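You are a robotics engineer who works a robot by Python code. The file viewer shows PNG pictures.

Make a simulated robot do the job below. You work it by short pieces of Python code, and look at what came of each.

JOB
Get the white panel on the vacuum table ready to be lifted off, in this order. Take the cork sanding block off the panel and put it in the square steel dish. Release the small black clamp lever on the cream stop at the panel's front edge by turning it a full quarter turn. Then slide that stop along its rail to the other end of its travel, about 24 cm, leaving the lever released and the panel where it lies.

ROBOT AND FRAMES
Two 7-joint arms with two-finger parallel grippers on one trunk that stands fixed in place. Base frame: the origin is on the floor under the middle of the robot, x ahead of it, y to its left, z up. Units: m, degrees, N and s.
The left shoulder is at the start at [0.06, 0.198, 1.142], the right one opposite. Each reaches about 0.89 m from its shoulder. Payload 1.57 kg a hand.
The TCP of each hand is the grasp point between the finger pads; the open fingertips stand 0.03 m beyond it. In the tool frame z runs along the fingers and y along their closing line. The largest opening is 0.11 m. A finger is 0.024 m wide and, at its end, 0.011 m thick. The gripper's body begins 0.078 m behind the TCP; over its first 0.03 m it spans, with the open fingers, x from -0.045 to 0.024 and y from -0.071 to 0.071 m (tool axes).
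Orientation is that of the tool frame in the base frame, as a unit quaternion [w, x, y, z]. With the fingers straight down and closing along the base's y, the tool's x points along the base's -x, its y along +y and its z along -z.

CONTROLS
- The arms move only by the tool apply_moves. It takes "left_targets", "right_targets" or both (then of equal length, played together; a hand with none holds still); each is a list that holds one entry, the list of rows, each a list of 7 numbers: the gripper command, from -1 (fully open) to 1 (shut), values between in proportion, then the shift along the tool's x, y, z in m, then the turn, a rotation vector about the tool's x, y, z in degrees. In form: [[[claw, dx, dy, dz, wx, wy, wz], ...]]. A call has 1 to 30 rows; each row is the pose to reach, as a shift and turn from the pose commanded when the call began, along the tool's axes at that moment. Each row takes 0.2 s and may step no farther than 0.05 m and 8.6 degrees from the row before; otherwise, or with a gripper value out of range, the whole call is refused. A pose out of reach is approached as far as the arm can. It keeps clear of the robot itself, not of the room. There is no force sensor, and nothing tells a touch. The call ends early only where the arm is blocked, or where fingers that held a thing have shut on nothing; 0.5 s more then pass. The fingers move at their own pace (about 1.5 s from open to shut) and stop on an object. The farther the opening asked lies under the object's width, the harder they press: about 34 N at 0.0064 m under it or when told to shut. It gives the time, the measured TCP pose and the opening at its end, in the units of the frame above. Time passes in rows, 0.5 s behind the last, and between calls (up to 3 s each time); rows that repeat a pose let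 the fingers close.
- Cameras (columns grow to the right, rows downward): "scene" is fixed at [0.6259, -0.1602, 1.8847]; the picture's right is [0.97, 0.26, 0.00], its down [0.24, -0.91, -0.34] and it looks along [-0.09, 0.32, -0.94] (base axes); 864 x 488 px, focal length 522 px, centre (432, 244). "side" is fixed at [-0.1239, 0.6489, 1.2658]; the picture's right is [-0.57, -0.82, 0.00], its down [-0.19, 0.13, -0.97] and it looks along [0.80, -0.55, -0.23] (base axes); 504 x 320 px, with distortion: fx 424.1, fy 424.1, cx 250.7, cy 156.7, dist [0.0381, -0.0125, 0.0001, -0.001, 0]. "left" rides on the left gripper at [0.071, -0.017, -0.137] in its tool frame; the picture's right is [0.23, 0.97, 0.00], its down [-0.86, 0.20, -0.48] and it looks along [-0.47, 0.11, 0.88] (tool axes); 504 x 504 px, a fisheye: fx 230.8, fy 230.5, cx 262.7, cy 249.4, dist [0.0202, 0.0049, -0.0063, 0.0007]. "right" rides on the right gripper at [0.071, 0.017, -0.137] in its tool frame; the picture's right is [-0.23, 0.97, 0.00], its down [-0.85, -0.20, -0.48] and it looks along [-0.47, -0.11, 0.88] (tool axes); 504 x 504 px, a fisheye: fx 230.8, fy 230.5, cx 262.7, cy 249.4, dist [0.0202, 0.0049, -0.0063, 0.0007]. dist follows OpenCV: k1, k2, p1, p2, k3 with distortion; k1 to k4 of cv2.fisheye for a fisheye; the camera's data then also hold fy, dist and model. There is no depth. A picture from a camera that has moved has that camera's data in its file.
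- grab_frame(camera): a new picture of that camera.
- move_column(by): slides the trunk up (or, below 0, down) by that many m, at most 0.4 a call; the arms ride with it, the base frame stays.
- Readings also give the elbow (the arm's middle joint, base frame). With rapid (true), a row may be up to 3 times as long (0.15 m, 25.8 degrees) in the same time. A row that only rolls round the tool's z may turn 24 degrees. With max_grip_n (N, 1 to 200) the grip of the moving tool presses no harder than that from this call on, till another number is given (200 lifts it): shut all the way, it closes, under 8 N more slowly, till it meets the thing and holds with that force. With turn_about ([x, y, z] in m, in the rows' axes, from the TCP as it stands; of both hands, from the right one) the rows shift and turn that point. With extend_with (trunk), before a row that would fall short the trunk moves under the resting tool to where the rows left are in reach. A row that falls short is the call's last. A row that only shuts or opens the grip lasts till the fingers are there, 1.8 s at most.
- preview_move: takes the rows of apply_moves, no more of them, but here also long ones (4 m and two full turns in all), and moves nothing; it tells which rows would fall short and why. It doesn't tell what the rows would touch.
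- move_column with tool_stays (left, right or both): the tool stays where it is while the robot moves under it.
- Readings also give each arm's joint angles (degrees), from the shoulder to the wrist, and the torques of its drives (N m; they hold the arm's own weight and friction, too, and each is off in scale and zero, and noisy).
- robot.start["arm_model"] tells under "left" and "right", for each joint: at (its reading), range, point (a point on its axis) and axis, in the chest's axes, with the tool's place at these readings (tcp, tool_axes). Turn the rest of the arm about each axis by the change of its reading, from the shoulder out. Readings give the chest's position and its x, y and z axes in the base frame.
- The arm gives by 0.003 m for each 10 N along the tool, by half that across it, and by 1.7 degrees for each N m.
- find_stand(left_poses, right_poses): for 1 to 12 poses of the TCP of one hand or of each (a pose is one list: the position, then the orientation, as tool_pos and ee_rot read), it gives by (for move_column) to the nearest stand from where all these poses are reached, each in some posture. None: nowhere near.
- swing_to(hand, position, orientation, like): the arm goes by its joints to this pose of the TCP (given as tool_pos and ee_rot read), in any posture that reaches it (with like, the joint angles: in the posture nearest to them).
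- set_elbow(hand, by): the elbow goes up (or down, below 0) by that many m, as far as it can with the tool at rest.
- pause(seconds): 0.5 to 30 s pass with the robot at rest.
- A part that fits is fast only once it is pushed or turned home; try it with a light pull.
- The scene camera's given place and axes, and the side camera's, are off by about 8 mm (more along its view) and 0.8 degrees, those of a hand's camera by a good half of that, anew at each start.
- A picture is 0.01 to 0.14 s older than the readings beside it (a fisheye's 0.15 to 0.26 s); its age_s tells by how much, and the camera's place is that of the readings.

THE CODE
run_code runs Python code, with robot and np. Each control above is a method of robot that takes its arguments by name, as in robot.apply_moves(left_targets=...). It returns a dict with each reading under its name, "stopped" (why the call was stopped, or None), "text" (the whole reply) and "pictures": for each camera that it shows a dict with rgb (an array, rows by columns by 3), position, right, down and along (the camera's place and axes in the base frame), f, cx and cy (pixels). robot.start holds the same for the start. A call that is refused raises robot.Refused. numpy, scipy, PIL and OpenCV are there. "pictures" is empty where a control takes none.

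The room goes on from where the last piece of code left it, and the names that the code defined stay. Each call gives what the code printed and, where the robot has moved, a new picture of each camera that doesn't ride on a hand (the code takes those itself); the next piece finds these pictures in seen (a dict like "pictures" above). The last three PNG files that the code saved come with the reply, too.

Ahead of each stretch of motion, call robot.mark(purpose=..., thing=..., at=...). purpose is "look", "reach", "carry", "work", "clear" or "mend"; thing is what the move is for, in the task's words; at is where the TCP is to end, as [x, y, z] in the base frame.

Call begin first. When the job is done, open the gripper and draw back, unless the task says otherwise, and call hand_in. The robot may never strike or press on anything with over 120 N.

Request:
begin()

```text
The code runs in /workdir/runs/start0.
clock: 0.0
left_tool_pos: [0.3033, 0.349, 1.1738]
left_ee_rot: [0.0, 0.001, 1.0, -0.001]
left_gripper_width: 0.1099
left_joint angles: [48.7, -27.4, 25.7, 117.4, -6.8, 79.1, -24.0]
left_joint torques: [-1.57, -3.72, 0.85, -6.36, 0.05, 0.02, 0.02]
left_elbow: [-0.0033, 0.2096, 1.4439]
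right_tool_pos: [0.3879, 0.043, 1.1751]
right_ee_rot: [0.001, 0.0, 1.0, 0.001]
right_gripper_width: 0.1099
right_joint angles: [-69.6, 22.2, -31.6, 94.1, -4.2, 79.5, 39.9]
right_joint torques: [-2.96, -8.76, 0.43, -7.31, 0.02, 0.01, 0.06]
right_elbow: [0.1304, -0.1707, 1.4415]
trunk travel left (down, up): [-0.59, 0.0]
chest position: [0.0011, 0.0011, 1.1411]
chest axes: [[1.0, 0.0, -0.0007], [0.0, 1.0, -0.0007], [0.0007, 0.0007, 1.0]]
at 0 s; pictures: scene, side
```

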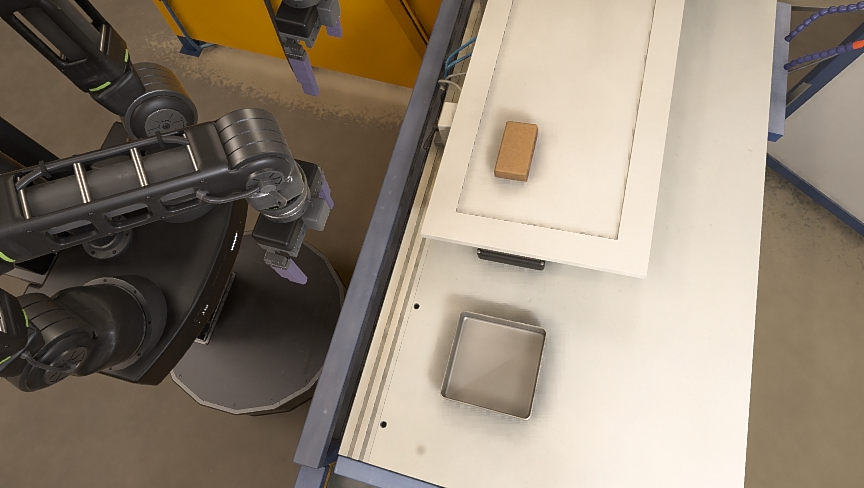

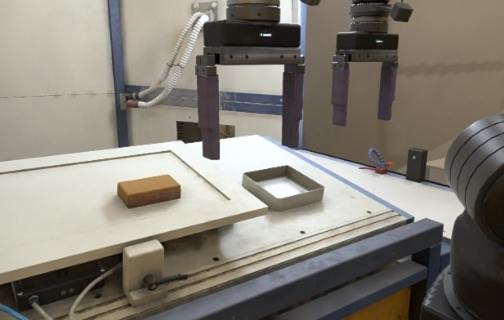

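```python
import numpy as np, cv2
from PIL import Image
print(robot.start.keys())
print(robot.start['arm_model'])
P={}
for c in ['scene','side','left','right']:
    r=robot.grab_frame(camera=c)
    P[c]=r['pictures'][c]
    print(c,{k:v for k,v in P[c].items() if k!='rgb'})
def up(rgb,box,s,name):
    x0,y0,x1,y1=box
    im=Image.fromarray(np.asarray(rgb,dtype=np.uint8)[y0:y1,x0:x1]).resize(((x1-x0)*s,(y1-y0)*s),Image.BICUBIC)
    im.save(name)
up(P['left']['rgb'],(0,0,504,504),2,'l.png')
up(P['right']['rgb'],(0,0,504,504),2,'r.png')
up(P['side']['rgb'],(0,120,340,320),4,'s.png')
```

```text
dict_keys(['stopped', 'text', 'clock', 'left_tool_pos', 'left_ee_rot', 'left_gripper_width', 'left_joint angles', 'left_joint torques', 'left_elbow', 'right_tool_pos', 'right_ee_rot', 'right_gripper_width', 'right_joint angles', 'right_joint torques', 'right_elbow', 'trunk travel left (down, up)', 'chest position', 'chest axes', 'pictures', 'arm_model'])
{'left': {'at': [48.73, -27.38, 25.67, 117.4, -6.79, 79.12, -23.96], 'range': [[-129.0, 129.0], [-84.0, 118.0], [-147.0, 147.0], [2.0, 147.0], [-164.0, 164.0], [-81.0, 81.0], [-172.0, 172.0]], 'point': [[0.0593, 0.1428, -0.1502], [0.0592, 0.1976, 0.0004], [0.0311, 0.1957, 0.0884], [-0.0037, 0.207, 0.304], [0.097, 0.2564, 0.319], [0.3014, 0.3473, 0.2762], [0.3015, 0.3473, 0.2062]], 'axis': [[-0.0007, 0.3422, 0.9396], [-0.7515, 0.6198, -0.2263], [0.304, 0.0209, -0.9525], [-0.4236, 0.8985, -0.1155], [-0.8975, -0.399, 0.1879], [-0.4061, 0.9138, 0.0007], [-0.0006, -0.001, 1.0]], 'slides': [False, False, False, False, False, False, False], 'tcp': [0.3016, 0.3475, 0.0332], 'tool_axes': [[-1.0, 0.0001, -0.0006], [0.0001, 1.0, 0.001], [0.0006, 0.001, -1.0]]}, 'right': {'at': [-69.58, 22.15, -31.58, 94.08, -4.23, 79.48, 39.89], 'range': [[-129.0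, 129.0], [-84.0, 118.0], [-147.0, 147.0], [2.0, 147.0], [-164.0, 164.0], [-81.0, 81.0], [-172.0, 172.0]], 'point': [[0.0593, -0.1442, -0.1504], [0.0592, -0.1992, 0.0001], [0.0713, -0.198, 0.0917], [0.1271, -0.1722, 0.3015], [0.2147, -0.1025, 0.3176], [0.3867, 0.0411, 0.2765], [0.3869, 0.0412, 0.2065]], 'axis': [[0.0007, 0.3436, -0.9391], [-0.9372, 0.3277, 0.1192], [0.1309, 0.0136, 0.9913], [-0.6291, 0.7739, 0.0724], [0.755, 0.6305, -0.1802], [-0.6411, 0.7675, -0.0002], [0.002, 0.0014, -1.0]], 'slides': [False, False, False, False, False, False, False], 'tcp': [0.3872, 0.0415, 0.0335], 'tool_axes': [[-1.0, 0.0003, -0.002], [0.0003, 1.0, 0.0014], [0.002, 0.0014, -1.0]]}}
scene {'position': array([ 0.6259, -0.1602,  1.8847]), 'right': array([0.9656, 0.26  , 0.    ]), 'down': array([ 0.2448, -0.9094, -0.3362]), 'along': array([-0.0874,  0.3246, -0.9418]), 'f': 522.1, 'cx': 432.0, 'cy': 244.0, 'age_s': 0.069}
side {'position': array([-0.1239,  0.6489,  1.2658]), 'right': array([-0.5695, -0.822 ,  0.    ]), 'down': array([-0.1884,  0.1305, -0.9734]), 'along': array([ 0.8001, -0.5543, -0.2292]), 'f': 424.1, 'cx': 250.7, 'cy': 156.7, 'fy': 424.1, 'dist': array([ 0.0381, -0.0125,  0.0001, -0.001 ,  0.    ]), 'model': 'radial', 'age_s': 0.061}
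left {'position': array([0.2326, 0.3321, 1.3116]), 'right': array([-0.2268,  0.974 , -0.001 ]), 'down': array([0.8558, 0.1999, 0.4772]), 'along': array([ 0.4649,  0.1074, -0.8788]), 'f': 230.8, 'cx': 262.7, 'cy': 249.4, 'fy': 230.5, 'dist': array([ 0.0202,  0.0049, -0.0063,  0.0007]), 'model': 'fisheye', 'age_s': 0.225}
right {'position': array([0.3178, 0.0602, 1.3122]), 'right': array([ 2.269e-01,  9.739e-01, -2.000e-04]), 'down': array([ 0.8551, -0.1992,  0.4788]), 'along': array([ 0.4663, -0.1089, -0.8779]), 'f': 230.8, 'cx': 262.7, 'cy': 249.4, 'fy': 230.5, 'dist': array([ 0.0202,  0.0049, -0.0063,  0.0007]), 'model': 'fisheye', 'age_s': 0.195}
at 0 s; pictures: l.png, r.png, s.png
```

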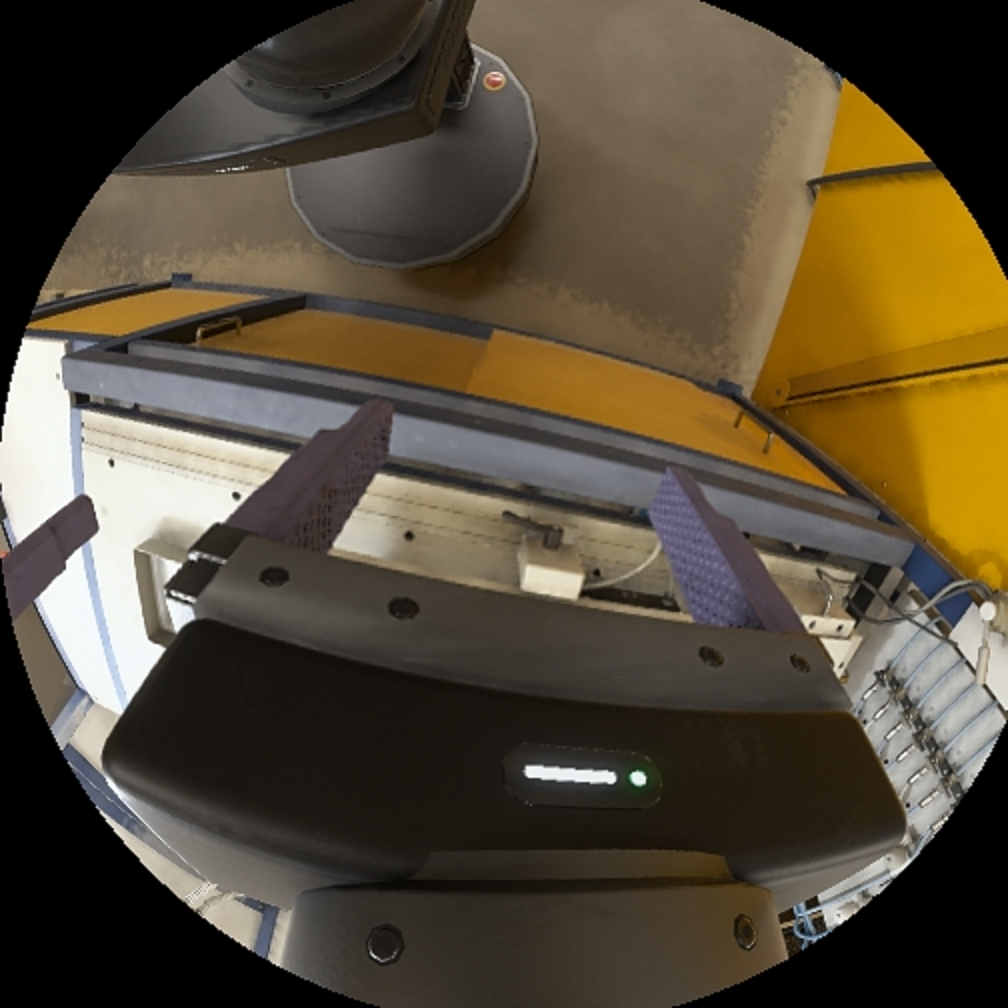

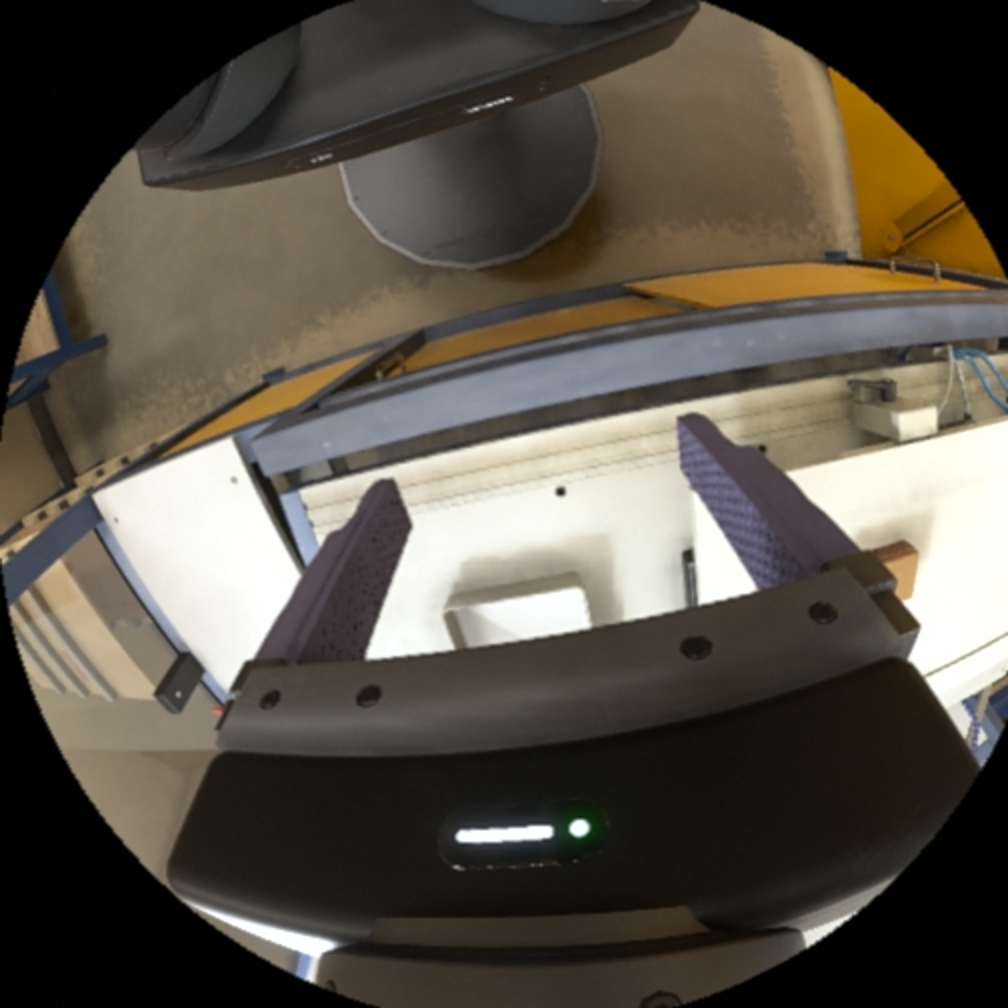

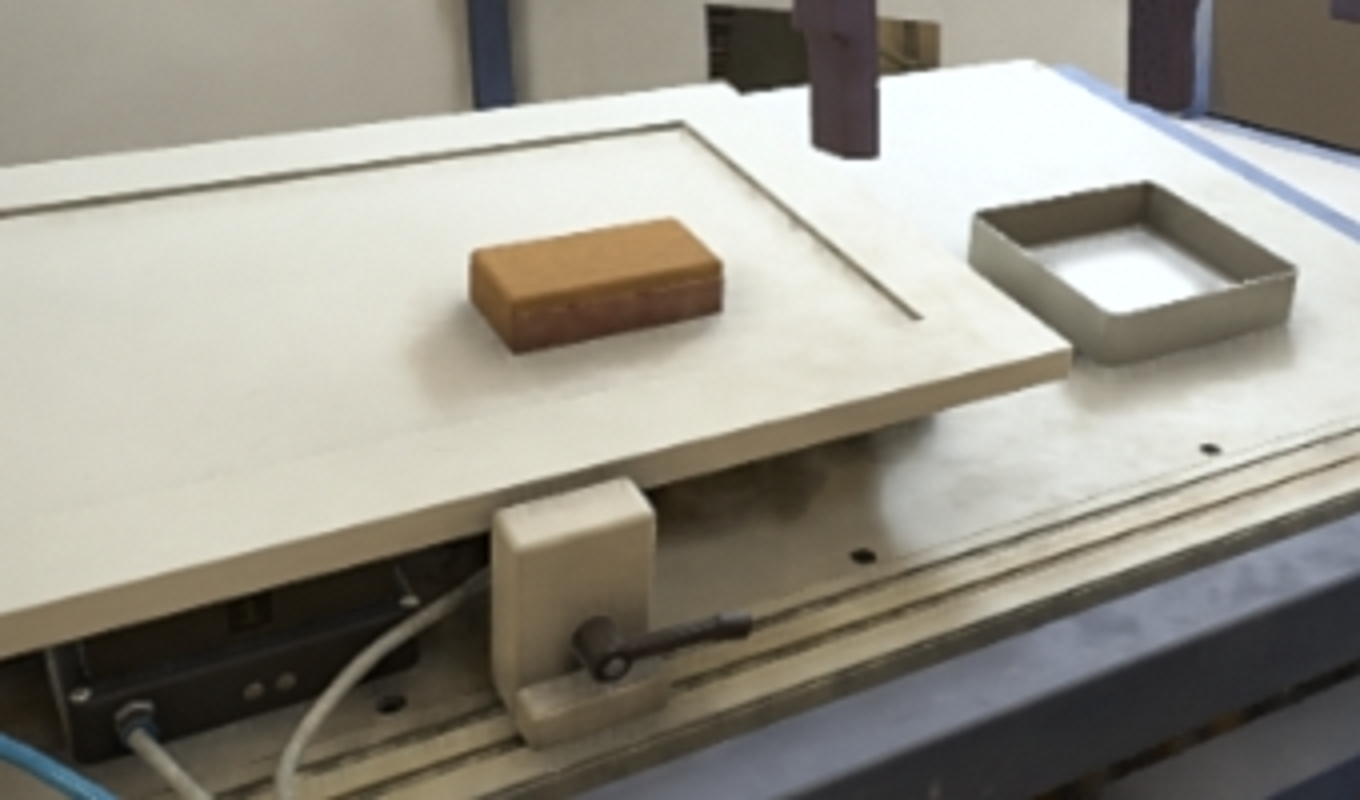

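```python
from scipy.spatial.transform import Rotation as R
from scipy.optimize import least_squares
from PIL import ImageDraw
def Kof(p): return np.array([[p['f'],0,p['cx']],[0,p.get('fy',p['f']),p['cy']],[0,0,1.]])
def Rof(p): return np.stack([p['right'],p['down'],p['along']],1)
def ray(p,u,v):
    m=p.get('model')
    pt=np.array([[[u,v]]],float)
    if m=='fisheye': n=cv2.fisheye.undistortPoints(pt,Kof(p),np.array(p['dist'],float))[0,0]
    elif m=='radial': n=cv2.undistortPoints(pt,Kof(p),np.array(p['dist'],float))[0,0]
    else: n=np.array([(u-p['cx'])/p['f'],(v-p['cy'])/p['f']])
    d=Rof(p)@np.array([n[0],n[1],1.]); return np.array(p['position'],float),d/np.linalg.norm(d)
def proj(p,X):
    X=np.atleast_2d(np.array(X,float)); c=(X-p['position'])@Rof(p)
    m=p.get('model')
    if m=='fisheye':
        r=np.hypot(c[:,0],c[:,1]); th=np.arctan2(r,c[:,2]); k=p['dist']
        td=th*(1+k[0]*th**2+k[1]*th**4+k[2]*th**6+k[3]*th**8)
        return np.stack([p['cx']+p['f']*td*c[:,0]/r,p['cy']+p['fy']*td*c[:,1]/r],1)
    if m=='radial': return cv2.projectPoints(c,np.zeros(3),np.zeros(3),Kof(p),np.array(p['dist'],float))[0][:,0]
    return np.stack([p['cx']+p['f']*c[:,0]/c[:,2],p['cy']+p['f']*c[:,1]/c[:,2]],1)
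def tri(*obs):
    A=np.zeros((3,3));b=np.zeros(3);rs=[]
    for p,u,v in obs:
        o,d=ray(p,u,v);M=np.eye(3)-np.outer(d,d);A+=M;b+=M@o;rs.append((o,M))
    X=np.linalg.solve(A,b); return X.round(4),[round(float(np.linalg.norm(M@(X-o))),4) for o,M in rs]
def onz(p,u,v,z):
    o,d=ray(p,u,v); return (o+d*(z-o[2])/d[2]).round(4)
def onx(p,u,v,x):
    o,d=ray(p,u,v); return (o+d*(x-o[0])/d[0]).round(4)
def crop(p,box,s,name,step=10,pts=None,gamma=1.0):
    x0,y0,x1,y1=box
    a=np.asarray(p['rgb'],dtype=np.uint8)[y0:y1,x0:x1]
    if gamma!=1: a=(255*(a/255.)**gamma).astype(np.uint8)
    im=Image.fromarray(a).resize(((x1-x0)*s,(y1-y0)*s),Image.BICUBIC)
    d=ImageDraw.Draw(im)
    for x in range((x0+step-1)//step*step,x1,step):
        X=(x-x0+.5)*s; d.line([X,0,X,8],fill=(255,0,0)); d.text((X+2,8),str(x),fill=(255,0,0))
    for y in range((y0+step-1)//step*step,y1,step):
        Y=(y-y0+.5)*s; d.line([0,Y,8,Y],fill=(255,0,0)); d.text((10,Y-5),str(y),fill=(255,0,0))
    if pts is not None:
        for u,v in pts:
            X=(u-x0+.5)*s;Y=(v-y0+.5)*s; d.ellipse([X-2,Y-2,X+2,Y+2],fill=(0,255,0))
    im.save(name)
crop(P['scene'],(410,50,560,200),7,'a.png')
crop(P['side'],(105,225,215,315),10,'b.png')
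crop(P['left'],(230,230,350,320),9,'c.png')
```

```text
at 0 s; pictures: a.png, b.png, c.png
```

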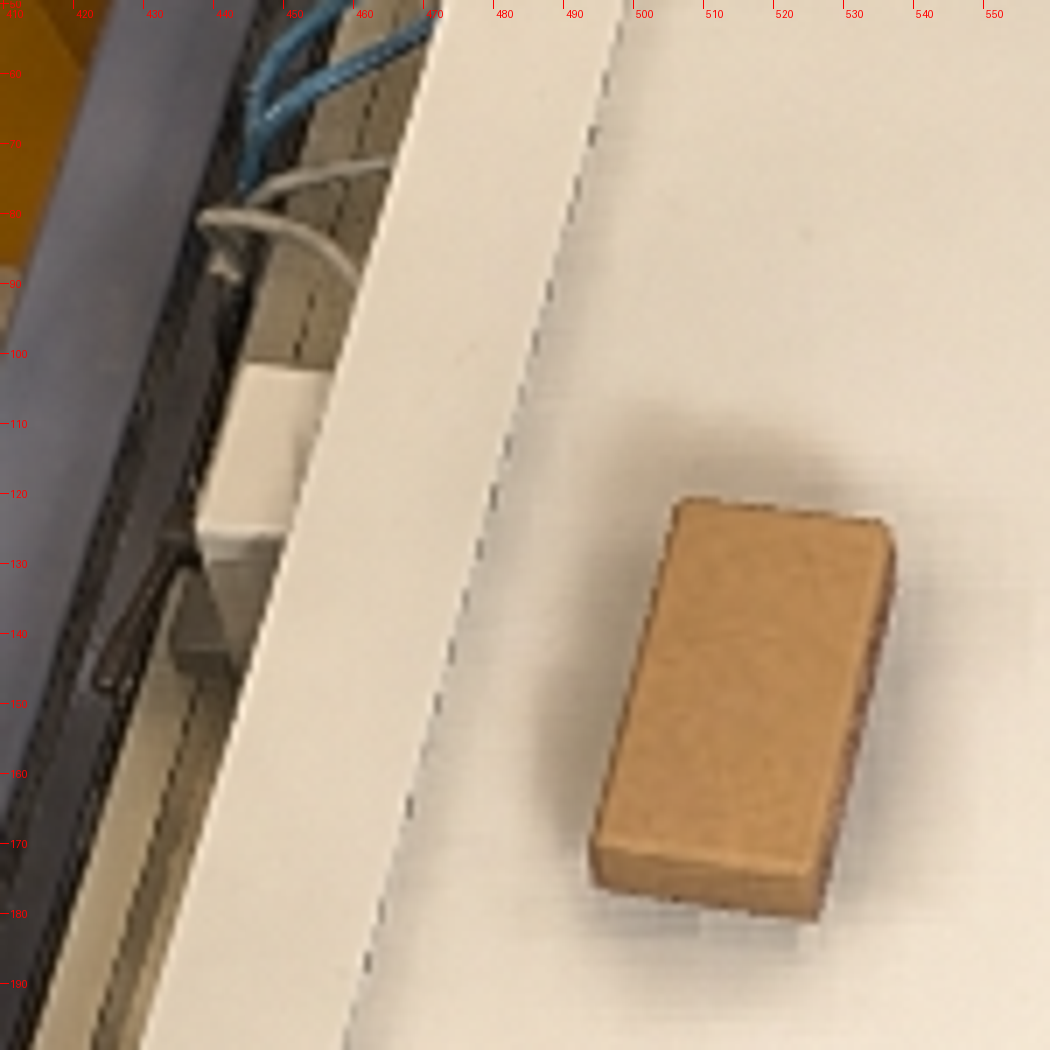

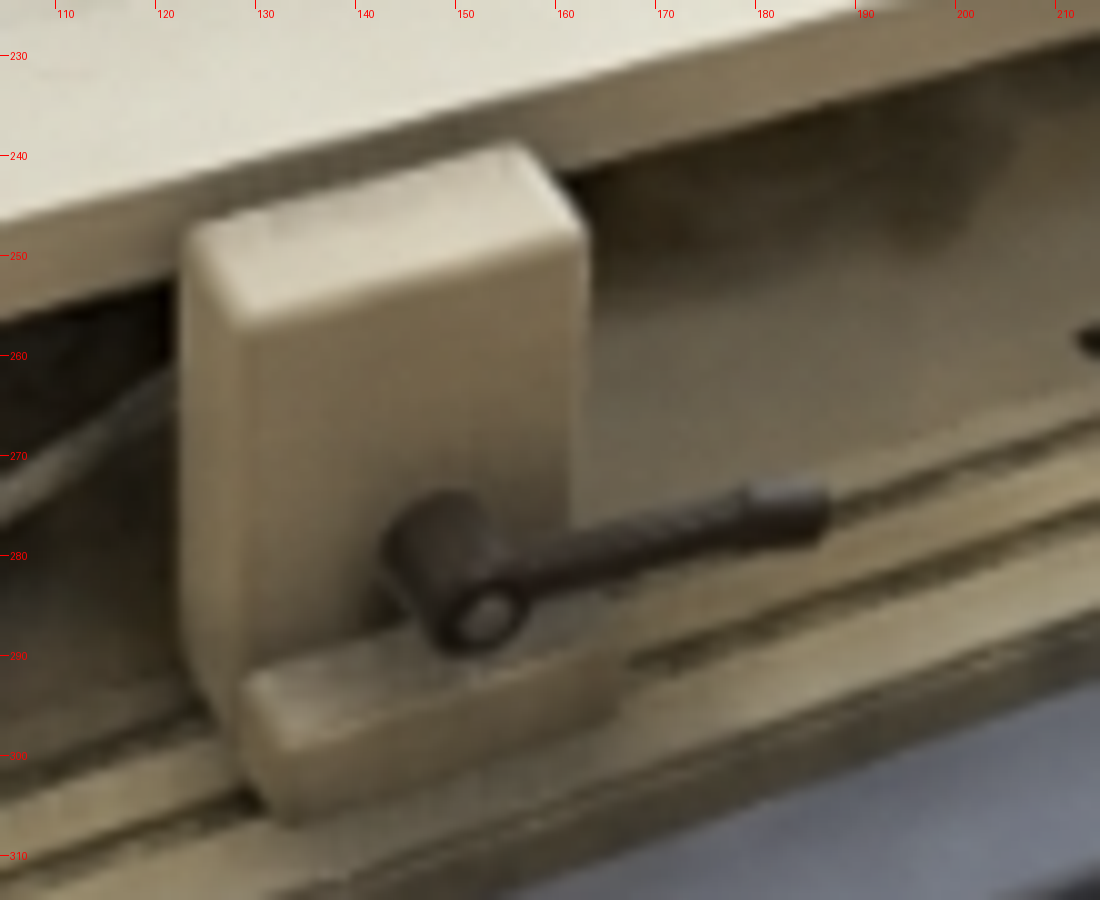

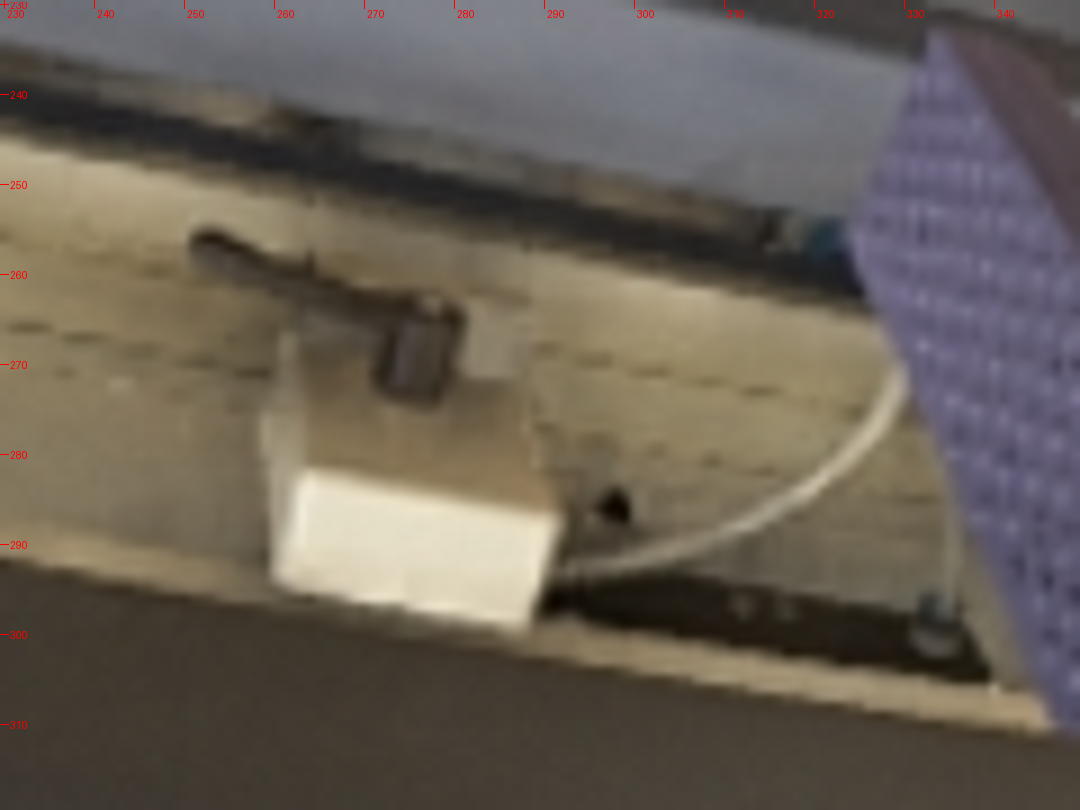

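```python
crop(P['scene'],(370,210,670,450),4,'a.png',step=20)
crop(P['side'],(105,140,345,270),5,'b.png')
crop(P['right'],(370,160,500,310),7,'c.png')
```

```text
at 0 s; pictures: a.png, b.png, c.png
```

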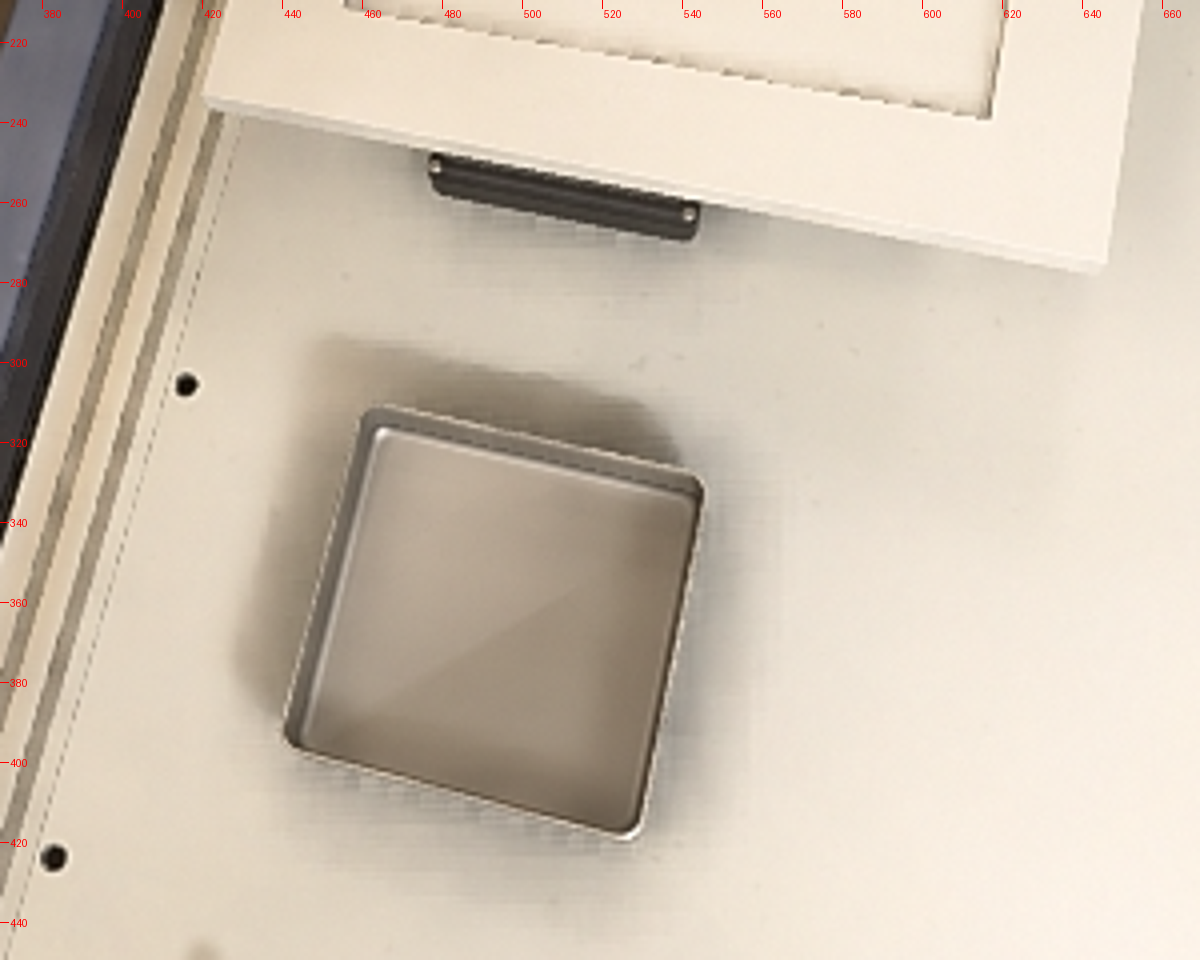

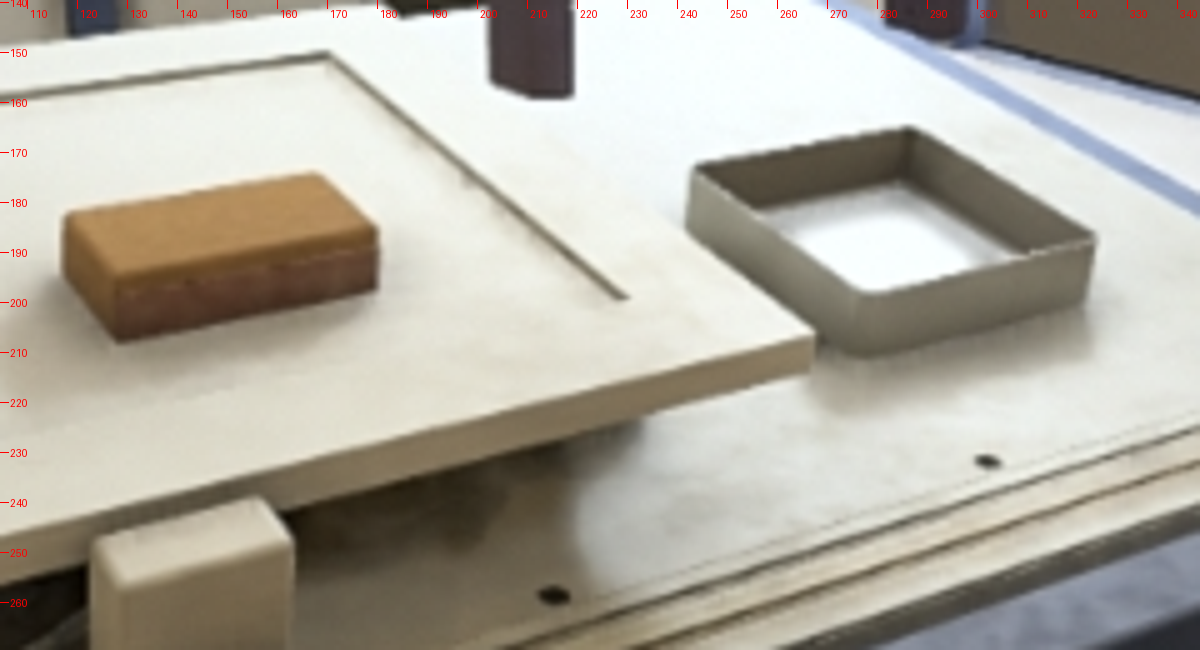

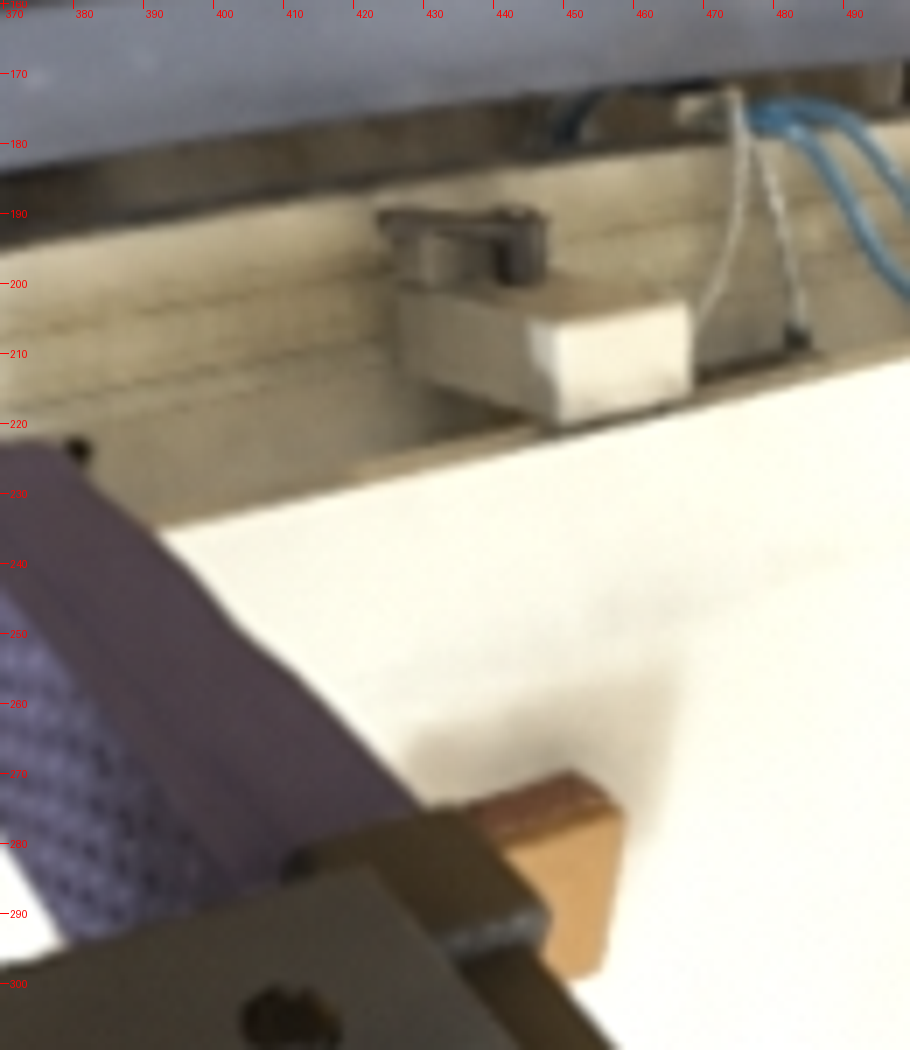

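```python
def blob(p,u,v,r=4):
    g=np.asarray(p['rgb'],float).mean(2); u0,v0=int(round(u)),int(round(v))
    w=g[v0-r:v0+r+1,u0-r:u0+r+1]; t=(np.median(w)+w.min())/2; m=np.clip(t+ (np.median(w)-w.min())*.2-w,0,None)
    yy,xx=np.mgrid[-r:r+1,-r:r+1]; return (u0+(m*xx).sum()/m.sum(), v0+(m*yy).sum()/m.sum())
OBS={
'blk_nl':{'scene':(506,120.5),'side':(127.5,195),'right':(458.5,275)},
'blk_fl':{'scene':(537.3,124),'side':(117,182),'right':(455,299)},
'blk_fr':{'scene':(526.5,174.5),'side':(168,173.5)},
'blk_nr':{'scene':(494,170),'side':(180.5,185.5)},
'blk_nl_b':{'side':(128,208),'right':(451,269.5)},
'blk_nr_b':{'scene':(494.5,176),'side':(180,197)},
'st_nl':{'scene':(444,101.3),'side':(128.5,256.5),'left':(292,286.5),'right':(468,202.5)},
'st_nr':{'scene':(437.5,125.3),'side':(163.5,247.5),'left':(263,281.5),'right':(448.5,205.5)},
'st_fl':{'side':(122.5,247.5),'left':(288.5,299.5),'right':(468.5,215.5)},
'st_fr':{'side':(156,238.5),'left':(260,294.5),'right':(449,220)},
'tip':{'scene':(425,148),'side':(187,275.5),'left':(251,257),'right':(423.5,191)},
'hub':{'side':(153.3,286),'left':(277.5,263.5),'right':(443.5,189.5)},
'hA':{'side':(97.5,295.8),'left':(297.5,285.5)},
'hB':{'side':(215.3,258.6),'left':(204.5,267.5),'right':(380.5,223.7)},
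'hC':{'scene':(415.8,305.6),'side':(302,231.7),'left':(117.8,247.5),'right':(280,245.3)},
'hD':{'scene':(383,423.8),'side':(368,212),'left':(55.5,231)},
'pan_nr':{'scene':(420.5,233.8),'side':(267.5,206.3)},
'pin_nr':{'scene':(456,211),'side':(230,199)},
'pin_fr':{'scene':(617,239),'side':(170,150)},
'd_nl':{'scene':(461,311.5),'side':(276,198)},
'd_fl':{'scene':(545,328.5),'side':(243,172.5)},
'd_fr':{'scene':(528.5,418.5),'side':(286.5,164.5)},
'd_nr':{'scene':(440.5,395),'side':(324,187)},
}
for k in ['hA','hB','hC','hD']:
    for c in OBS[k]:
        if (k,c)==('hB','right'): continue
        b=blob(P[c],*OBS[k][c]); print(k,c,OBS[k][c],np.round(b,1)); OBS[k][c]=b
def adj(p,d):
    q=dict(p); Rm=Rof(p)@R.from_rotvec(d[3:]).as_matrix()
    q['position']=p['position']+Rof(p)@d[:3]; q['right'],q['down'],q['along']=Rm.T; return q
CAMS=['scene','side','left','right']
def base(c): return c.split('_')[0]
def bundle(OBS,P,fixed={},verbose=True):
    ks=[k for k in OBS if k not in fixed]
    X0=np.array([tri(*[(P[c],*uv) for c,uv in OBS[k].items()])[0] for k in ks])
    sig={'scene':[.005,.005,.008]+[np.radians(.5)]*3,'side':[.005,.005,.008]+[np.radians(.5)]*3,'left':[.003]*3+[np.radians(.3)]*3,'right':[.003]*3+[np.radians(.3)]*3}
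    def f(x):
        D={c:x[6*i:6*i+6] for i,c in enumerate(CAMS)}
        Q={c:adj(P[c],D[base(c)]) for c in P}
        r=[D[c]/sig[c] for c in CAMS]
        X=dict(zip(ks,x[24:].reshape(-1,3))); X.update(fixed)
        for k in OBS:
            for c,uv in OBS[k].items(): r.append((proj(Q[c],X[k])[0]-uv)/(0.4 if k[0]=='h' and k!='hub' else 0.8))
        return np.concatenate(r)
    s=least_squares(f,np.r_[np.zeros(24),X0.ravel()],loss='soft_l1',x_scale=0.01)
    D={c:s.x[6*i:6*i+6] for i,c in enumerate(CAMS)}
    Q={c:adj(P[c],D[base(c)]) for c in P}
    X=dict(zip(ks,s.x[24:].reshape(-1,3))); X.update(fixed)
    if verbose:
        for c in CAMS: print(c,(D[c][:3]*1000).round(1),np.degrees(D[c][3:]).round(2))
        for k in X: print(k,np.round(X[k],4),{c:round(float(np.linalg.norm(proj(Q[c],X[k])[0]-uv)),1) for c,uv in OBS[k].items()})
    return D,Q,X
D,Q,X=bundle(OBS,P)
crop(P['side'],(180,0,420,170),5,'a.png')
crop(P['scene'],(240,0,360,300),4,'b.png')
crop(P['side'],(0,200,504,320),3,'c.png',step=20,gamma=.7)
```

```text
hA side (97.5, 295.8) [ 97.6 295.9]
hA left (297.5, 285.5) [297.9 286.1]
hB side (215.3, 258.6) [215.4 258.7]
hB left (204.5, 267.5) [204.1 267.4]
hC scene (415.8, 305.6) [416.1 306. ]
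hC side (302, 231.7) [302.  231.9]
hC left (117.8, 247.5) [118.5 248.3]
hC right (280, 245.3) [279.9 245.4]
hD scene (383, 423.8) [383.2 424.1]
hD side (368, 212) [368.9 212.2]
hD left (55.5, 231) [ 55.3 230.9]
scene [1.6 1.2 4.4] [-0.71  0.11  0.08]
side [0.1 0.8 0.9] [-0.06  0.22  0.28]
left [ 0.8  2.1 -0.9] [-0.14  0.18 -0.2 ]
right [-1.3 -1.6 -0. ] [ 0.08 -0.13 -0.01]
blk_nl [0.6242 0.4048 1.0147] {'scene': 0.2, 'side': 0.1, 'right': 0.2}
blk_fl [0.6825 0.4049 1.0259] {'scene': 0.3, 'side': 0.1, 'right': 0.2}
blk_fr [0.6838 0.2973 1.0251] {'scene': 0.1, 'side': 0.1}
blk_nr [0.6249 0.2973 1.0134] {'scene': 0.0, 'side': 0.0}
blk_nl_b [0.6282 0.4045 0.9879] {'side': 0.1, 'right': 0.1}
blk_nr_b [0.6284 0.2981 0.9885] {'scene': 0.1, 'side': 0.1}
st_nl [0.4907 0.4533 0.9588] {'scene': 0.2, 'side': 0.4, 'left': 0.7, 'right': 0.3}
st_nr [0.4912 0.395  0.9575] {'scene': 0.4, 'side': 0.3, 'left': 0.1, 'right': 0.4}
st_fl [0.5182 0.4538 0.9643] {'side': 0.2, 'left': 0.1, 'right': 0.3}
st_fr [0.5198 0.3956 0.9632] {'side': 0.3, 'left': 0.2, 'right': 0.2}
tip [0.4722 0.365  0.9064] {'scene': 0.7, 'side': 0.6, 'left': 0.3, 'right': 0.3}
hub [0.4753 0.4226 0.9055] {'side': 0.4, 'left': 0.3, 'right': 0.4}
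hA [0.5417 0.4928 0.8799] {'side': 0.0, 'left': 0.0}
hB [0.5402 0.2692 0.8806] {'side': 0.2, 'left': 0.3, 'right': 0.1}
hC [0.5436 0.0422 0.8784] {'scene': 0.4, 'side': 0.1, 'left': 0.8, 'right': 0.2}
hD [ 0.5429 -0.1839  0.8761] {'scene': 0.3, 'side': 0.1, 'left': 0.4}
pan_nr [0.5221 0.1565 0.9699] {'scene': 0.0, 'side': 0.0}
pin_nr [0.5751 0.2126 0.9819] {'scene': 0.1, 'side': 0.1}
pin_fr [0.8586 0.2125 1.0336] {'scene': 0.0, 'side': 0.0}
d_nl [0.6308 0.0426 0.9343] {'scene': 0.7, 'side': 1.9}
d_fl [0.7794 0.0437 0.9649] {'scene': 0.2, 'side': 0.3}
d_fr [ 0.7822 -0.1103  0.9628] {'scene': 0.2, 'side': 0.3}
d_nr [ 0.6309 -0.1104  0.9342] {'scene': 0.1, 'side': 0.1}
at 0 s; pictures: a.png, b.png, c.png
```

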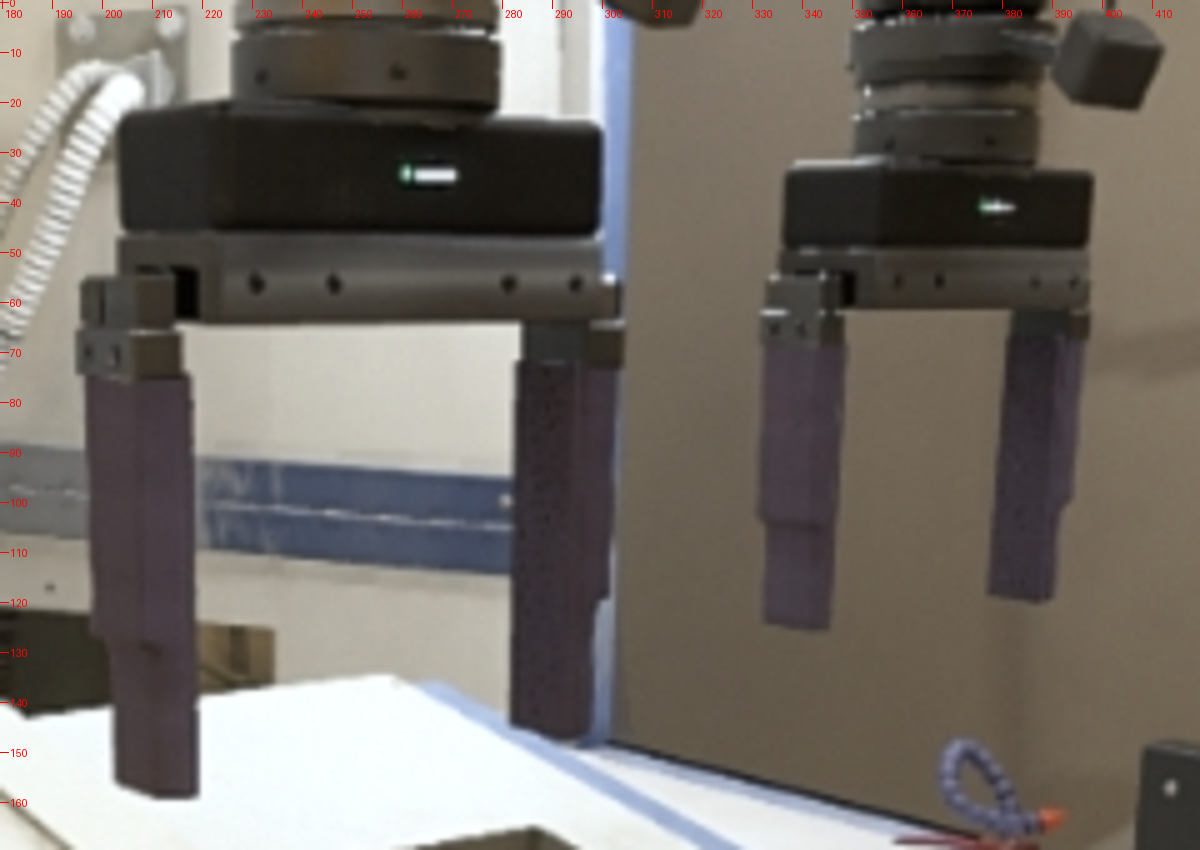

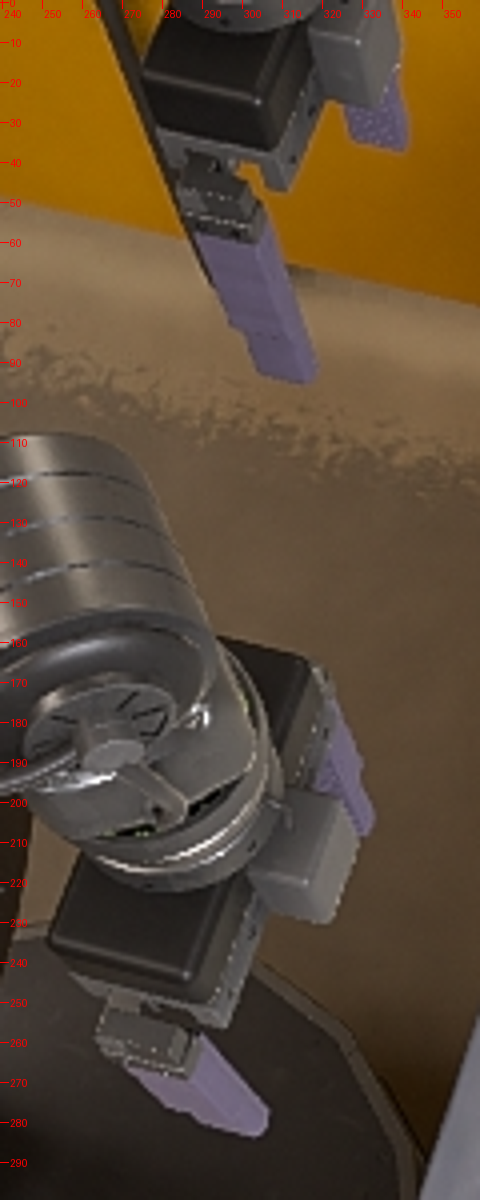

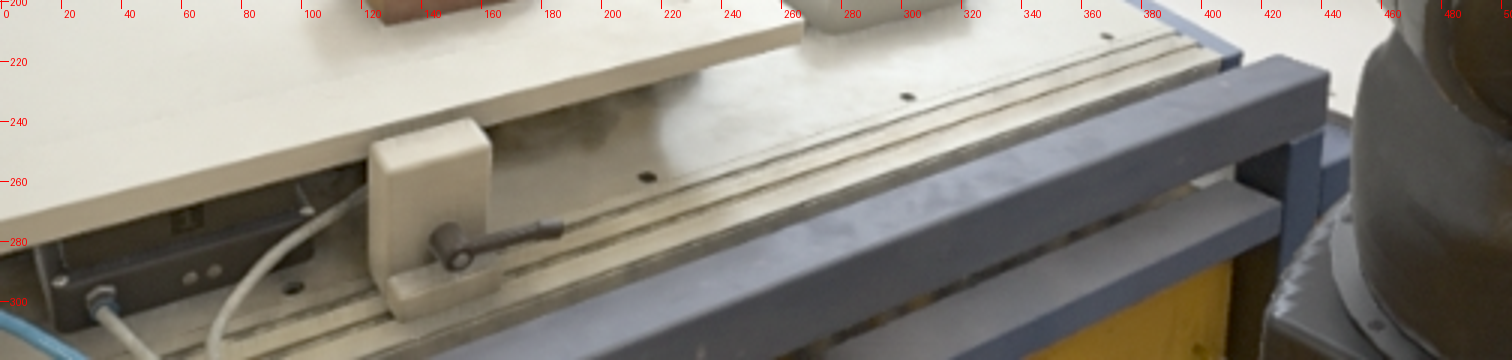

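```python
def Rq(q): return R.from_quat([q[1],q[2],q[3],q[0]]).as_matrix()
def qR(M):
    q=R.from_matrix(M).as_quat(); return [float(q[3]),float(q[0]),float(q[1]),float(q[2])]
S=robot.start
def tips(S,h):
    p=np.array(S[h+'_tool_pos']);M=Rq(S[h+'_ee_rot']);w=S[h+'_gripper_width']/2
    return np.array([p+M@[x,s*(w+t),0.03] for s in(1,-1) for t in(0,.011) for x in(-.012,.012)])
T=np.r_[tips(S,'left'),tips(S,'right')]
crop(Q['side'],(190,90,410,170),6,'a.png',pts=proj(Q['side'],T))
crop(Q['scene'],(280,20,360,110),8,'b.png',pts=proj(Q['scene'],T))
crop(Q['left'],(140,180,400,300),5,'c.png',pts=proj(Q['left'],T[:8]))
```

```text
at 0 s; pictures: a.png, b.png, c.png
```

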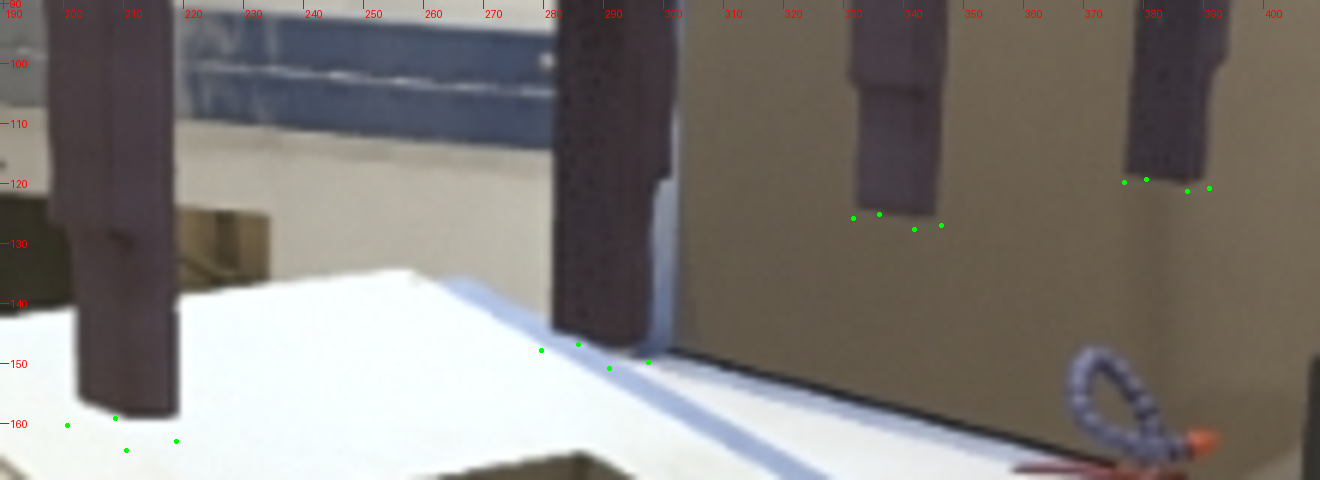

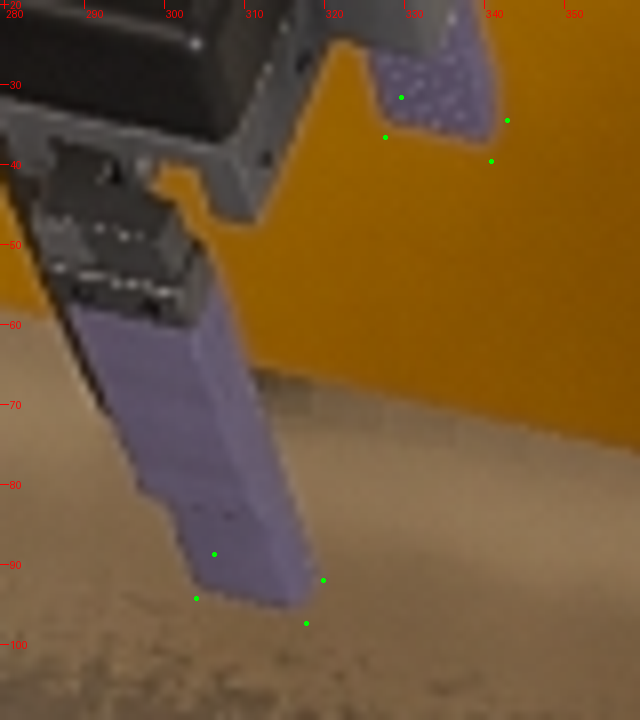

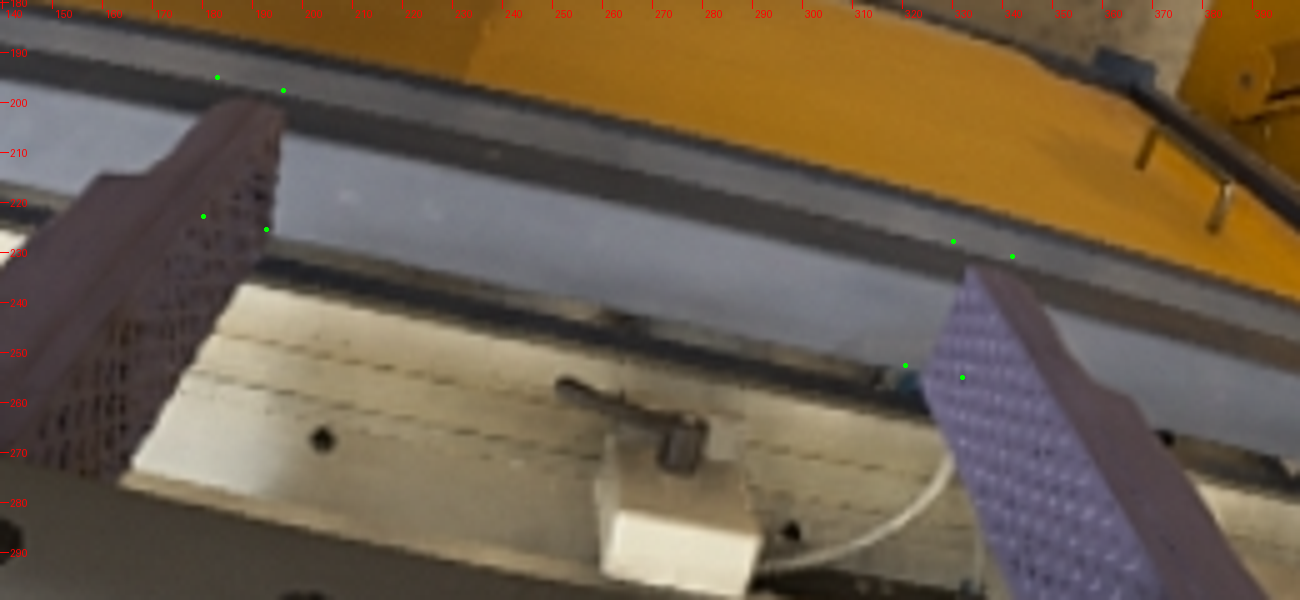

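```python
print(tri((Q['side'],427,218),(Q['scene'],318,468)),tri((Q['side'],443,224),(Q['scene'],294.5,461.5)))
crop(P['scene'],(280,400,400,488),8,'a.png')
crop(P['left'],(280,220,480,360),6,'b.png',gamma=.8)
crop(P['right'],(100,190,200,290),8,'c.png')
```

```text
(array([ 0.4491, -0.2866,  0.8672]), [0.0027, 0.0027]) (array([ 0.4054, -0.2868,  0.8659]), [0.0016, 0.0016])
at 0 s; pictures: a.png, b.png, c.png
```

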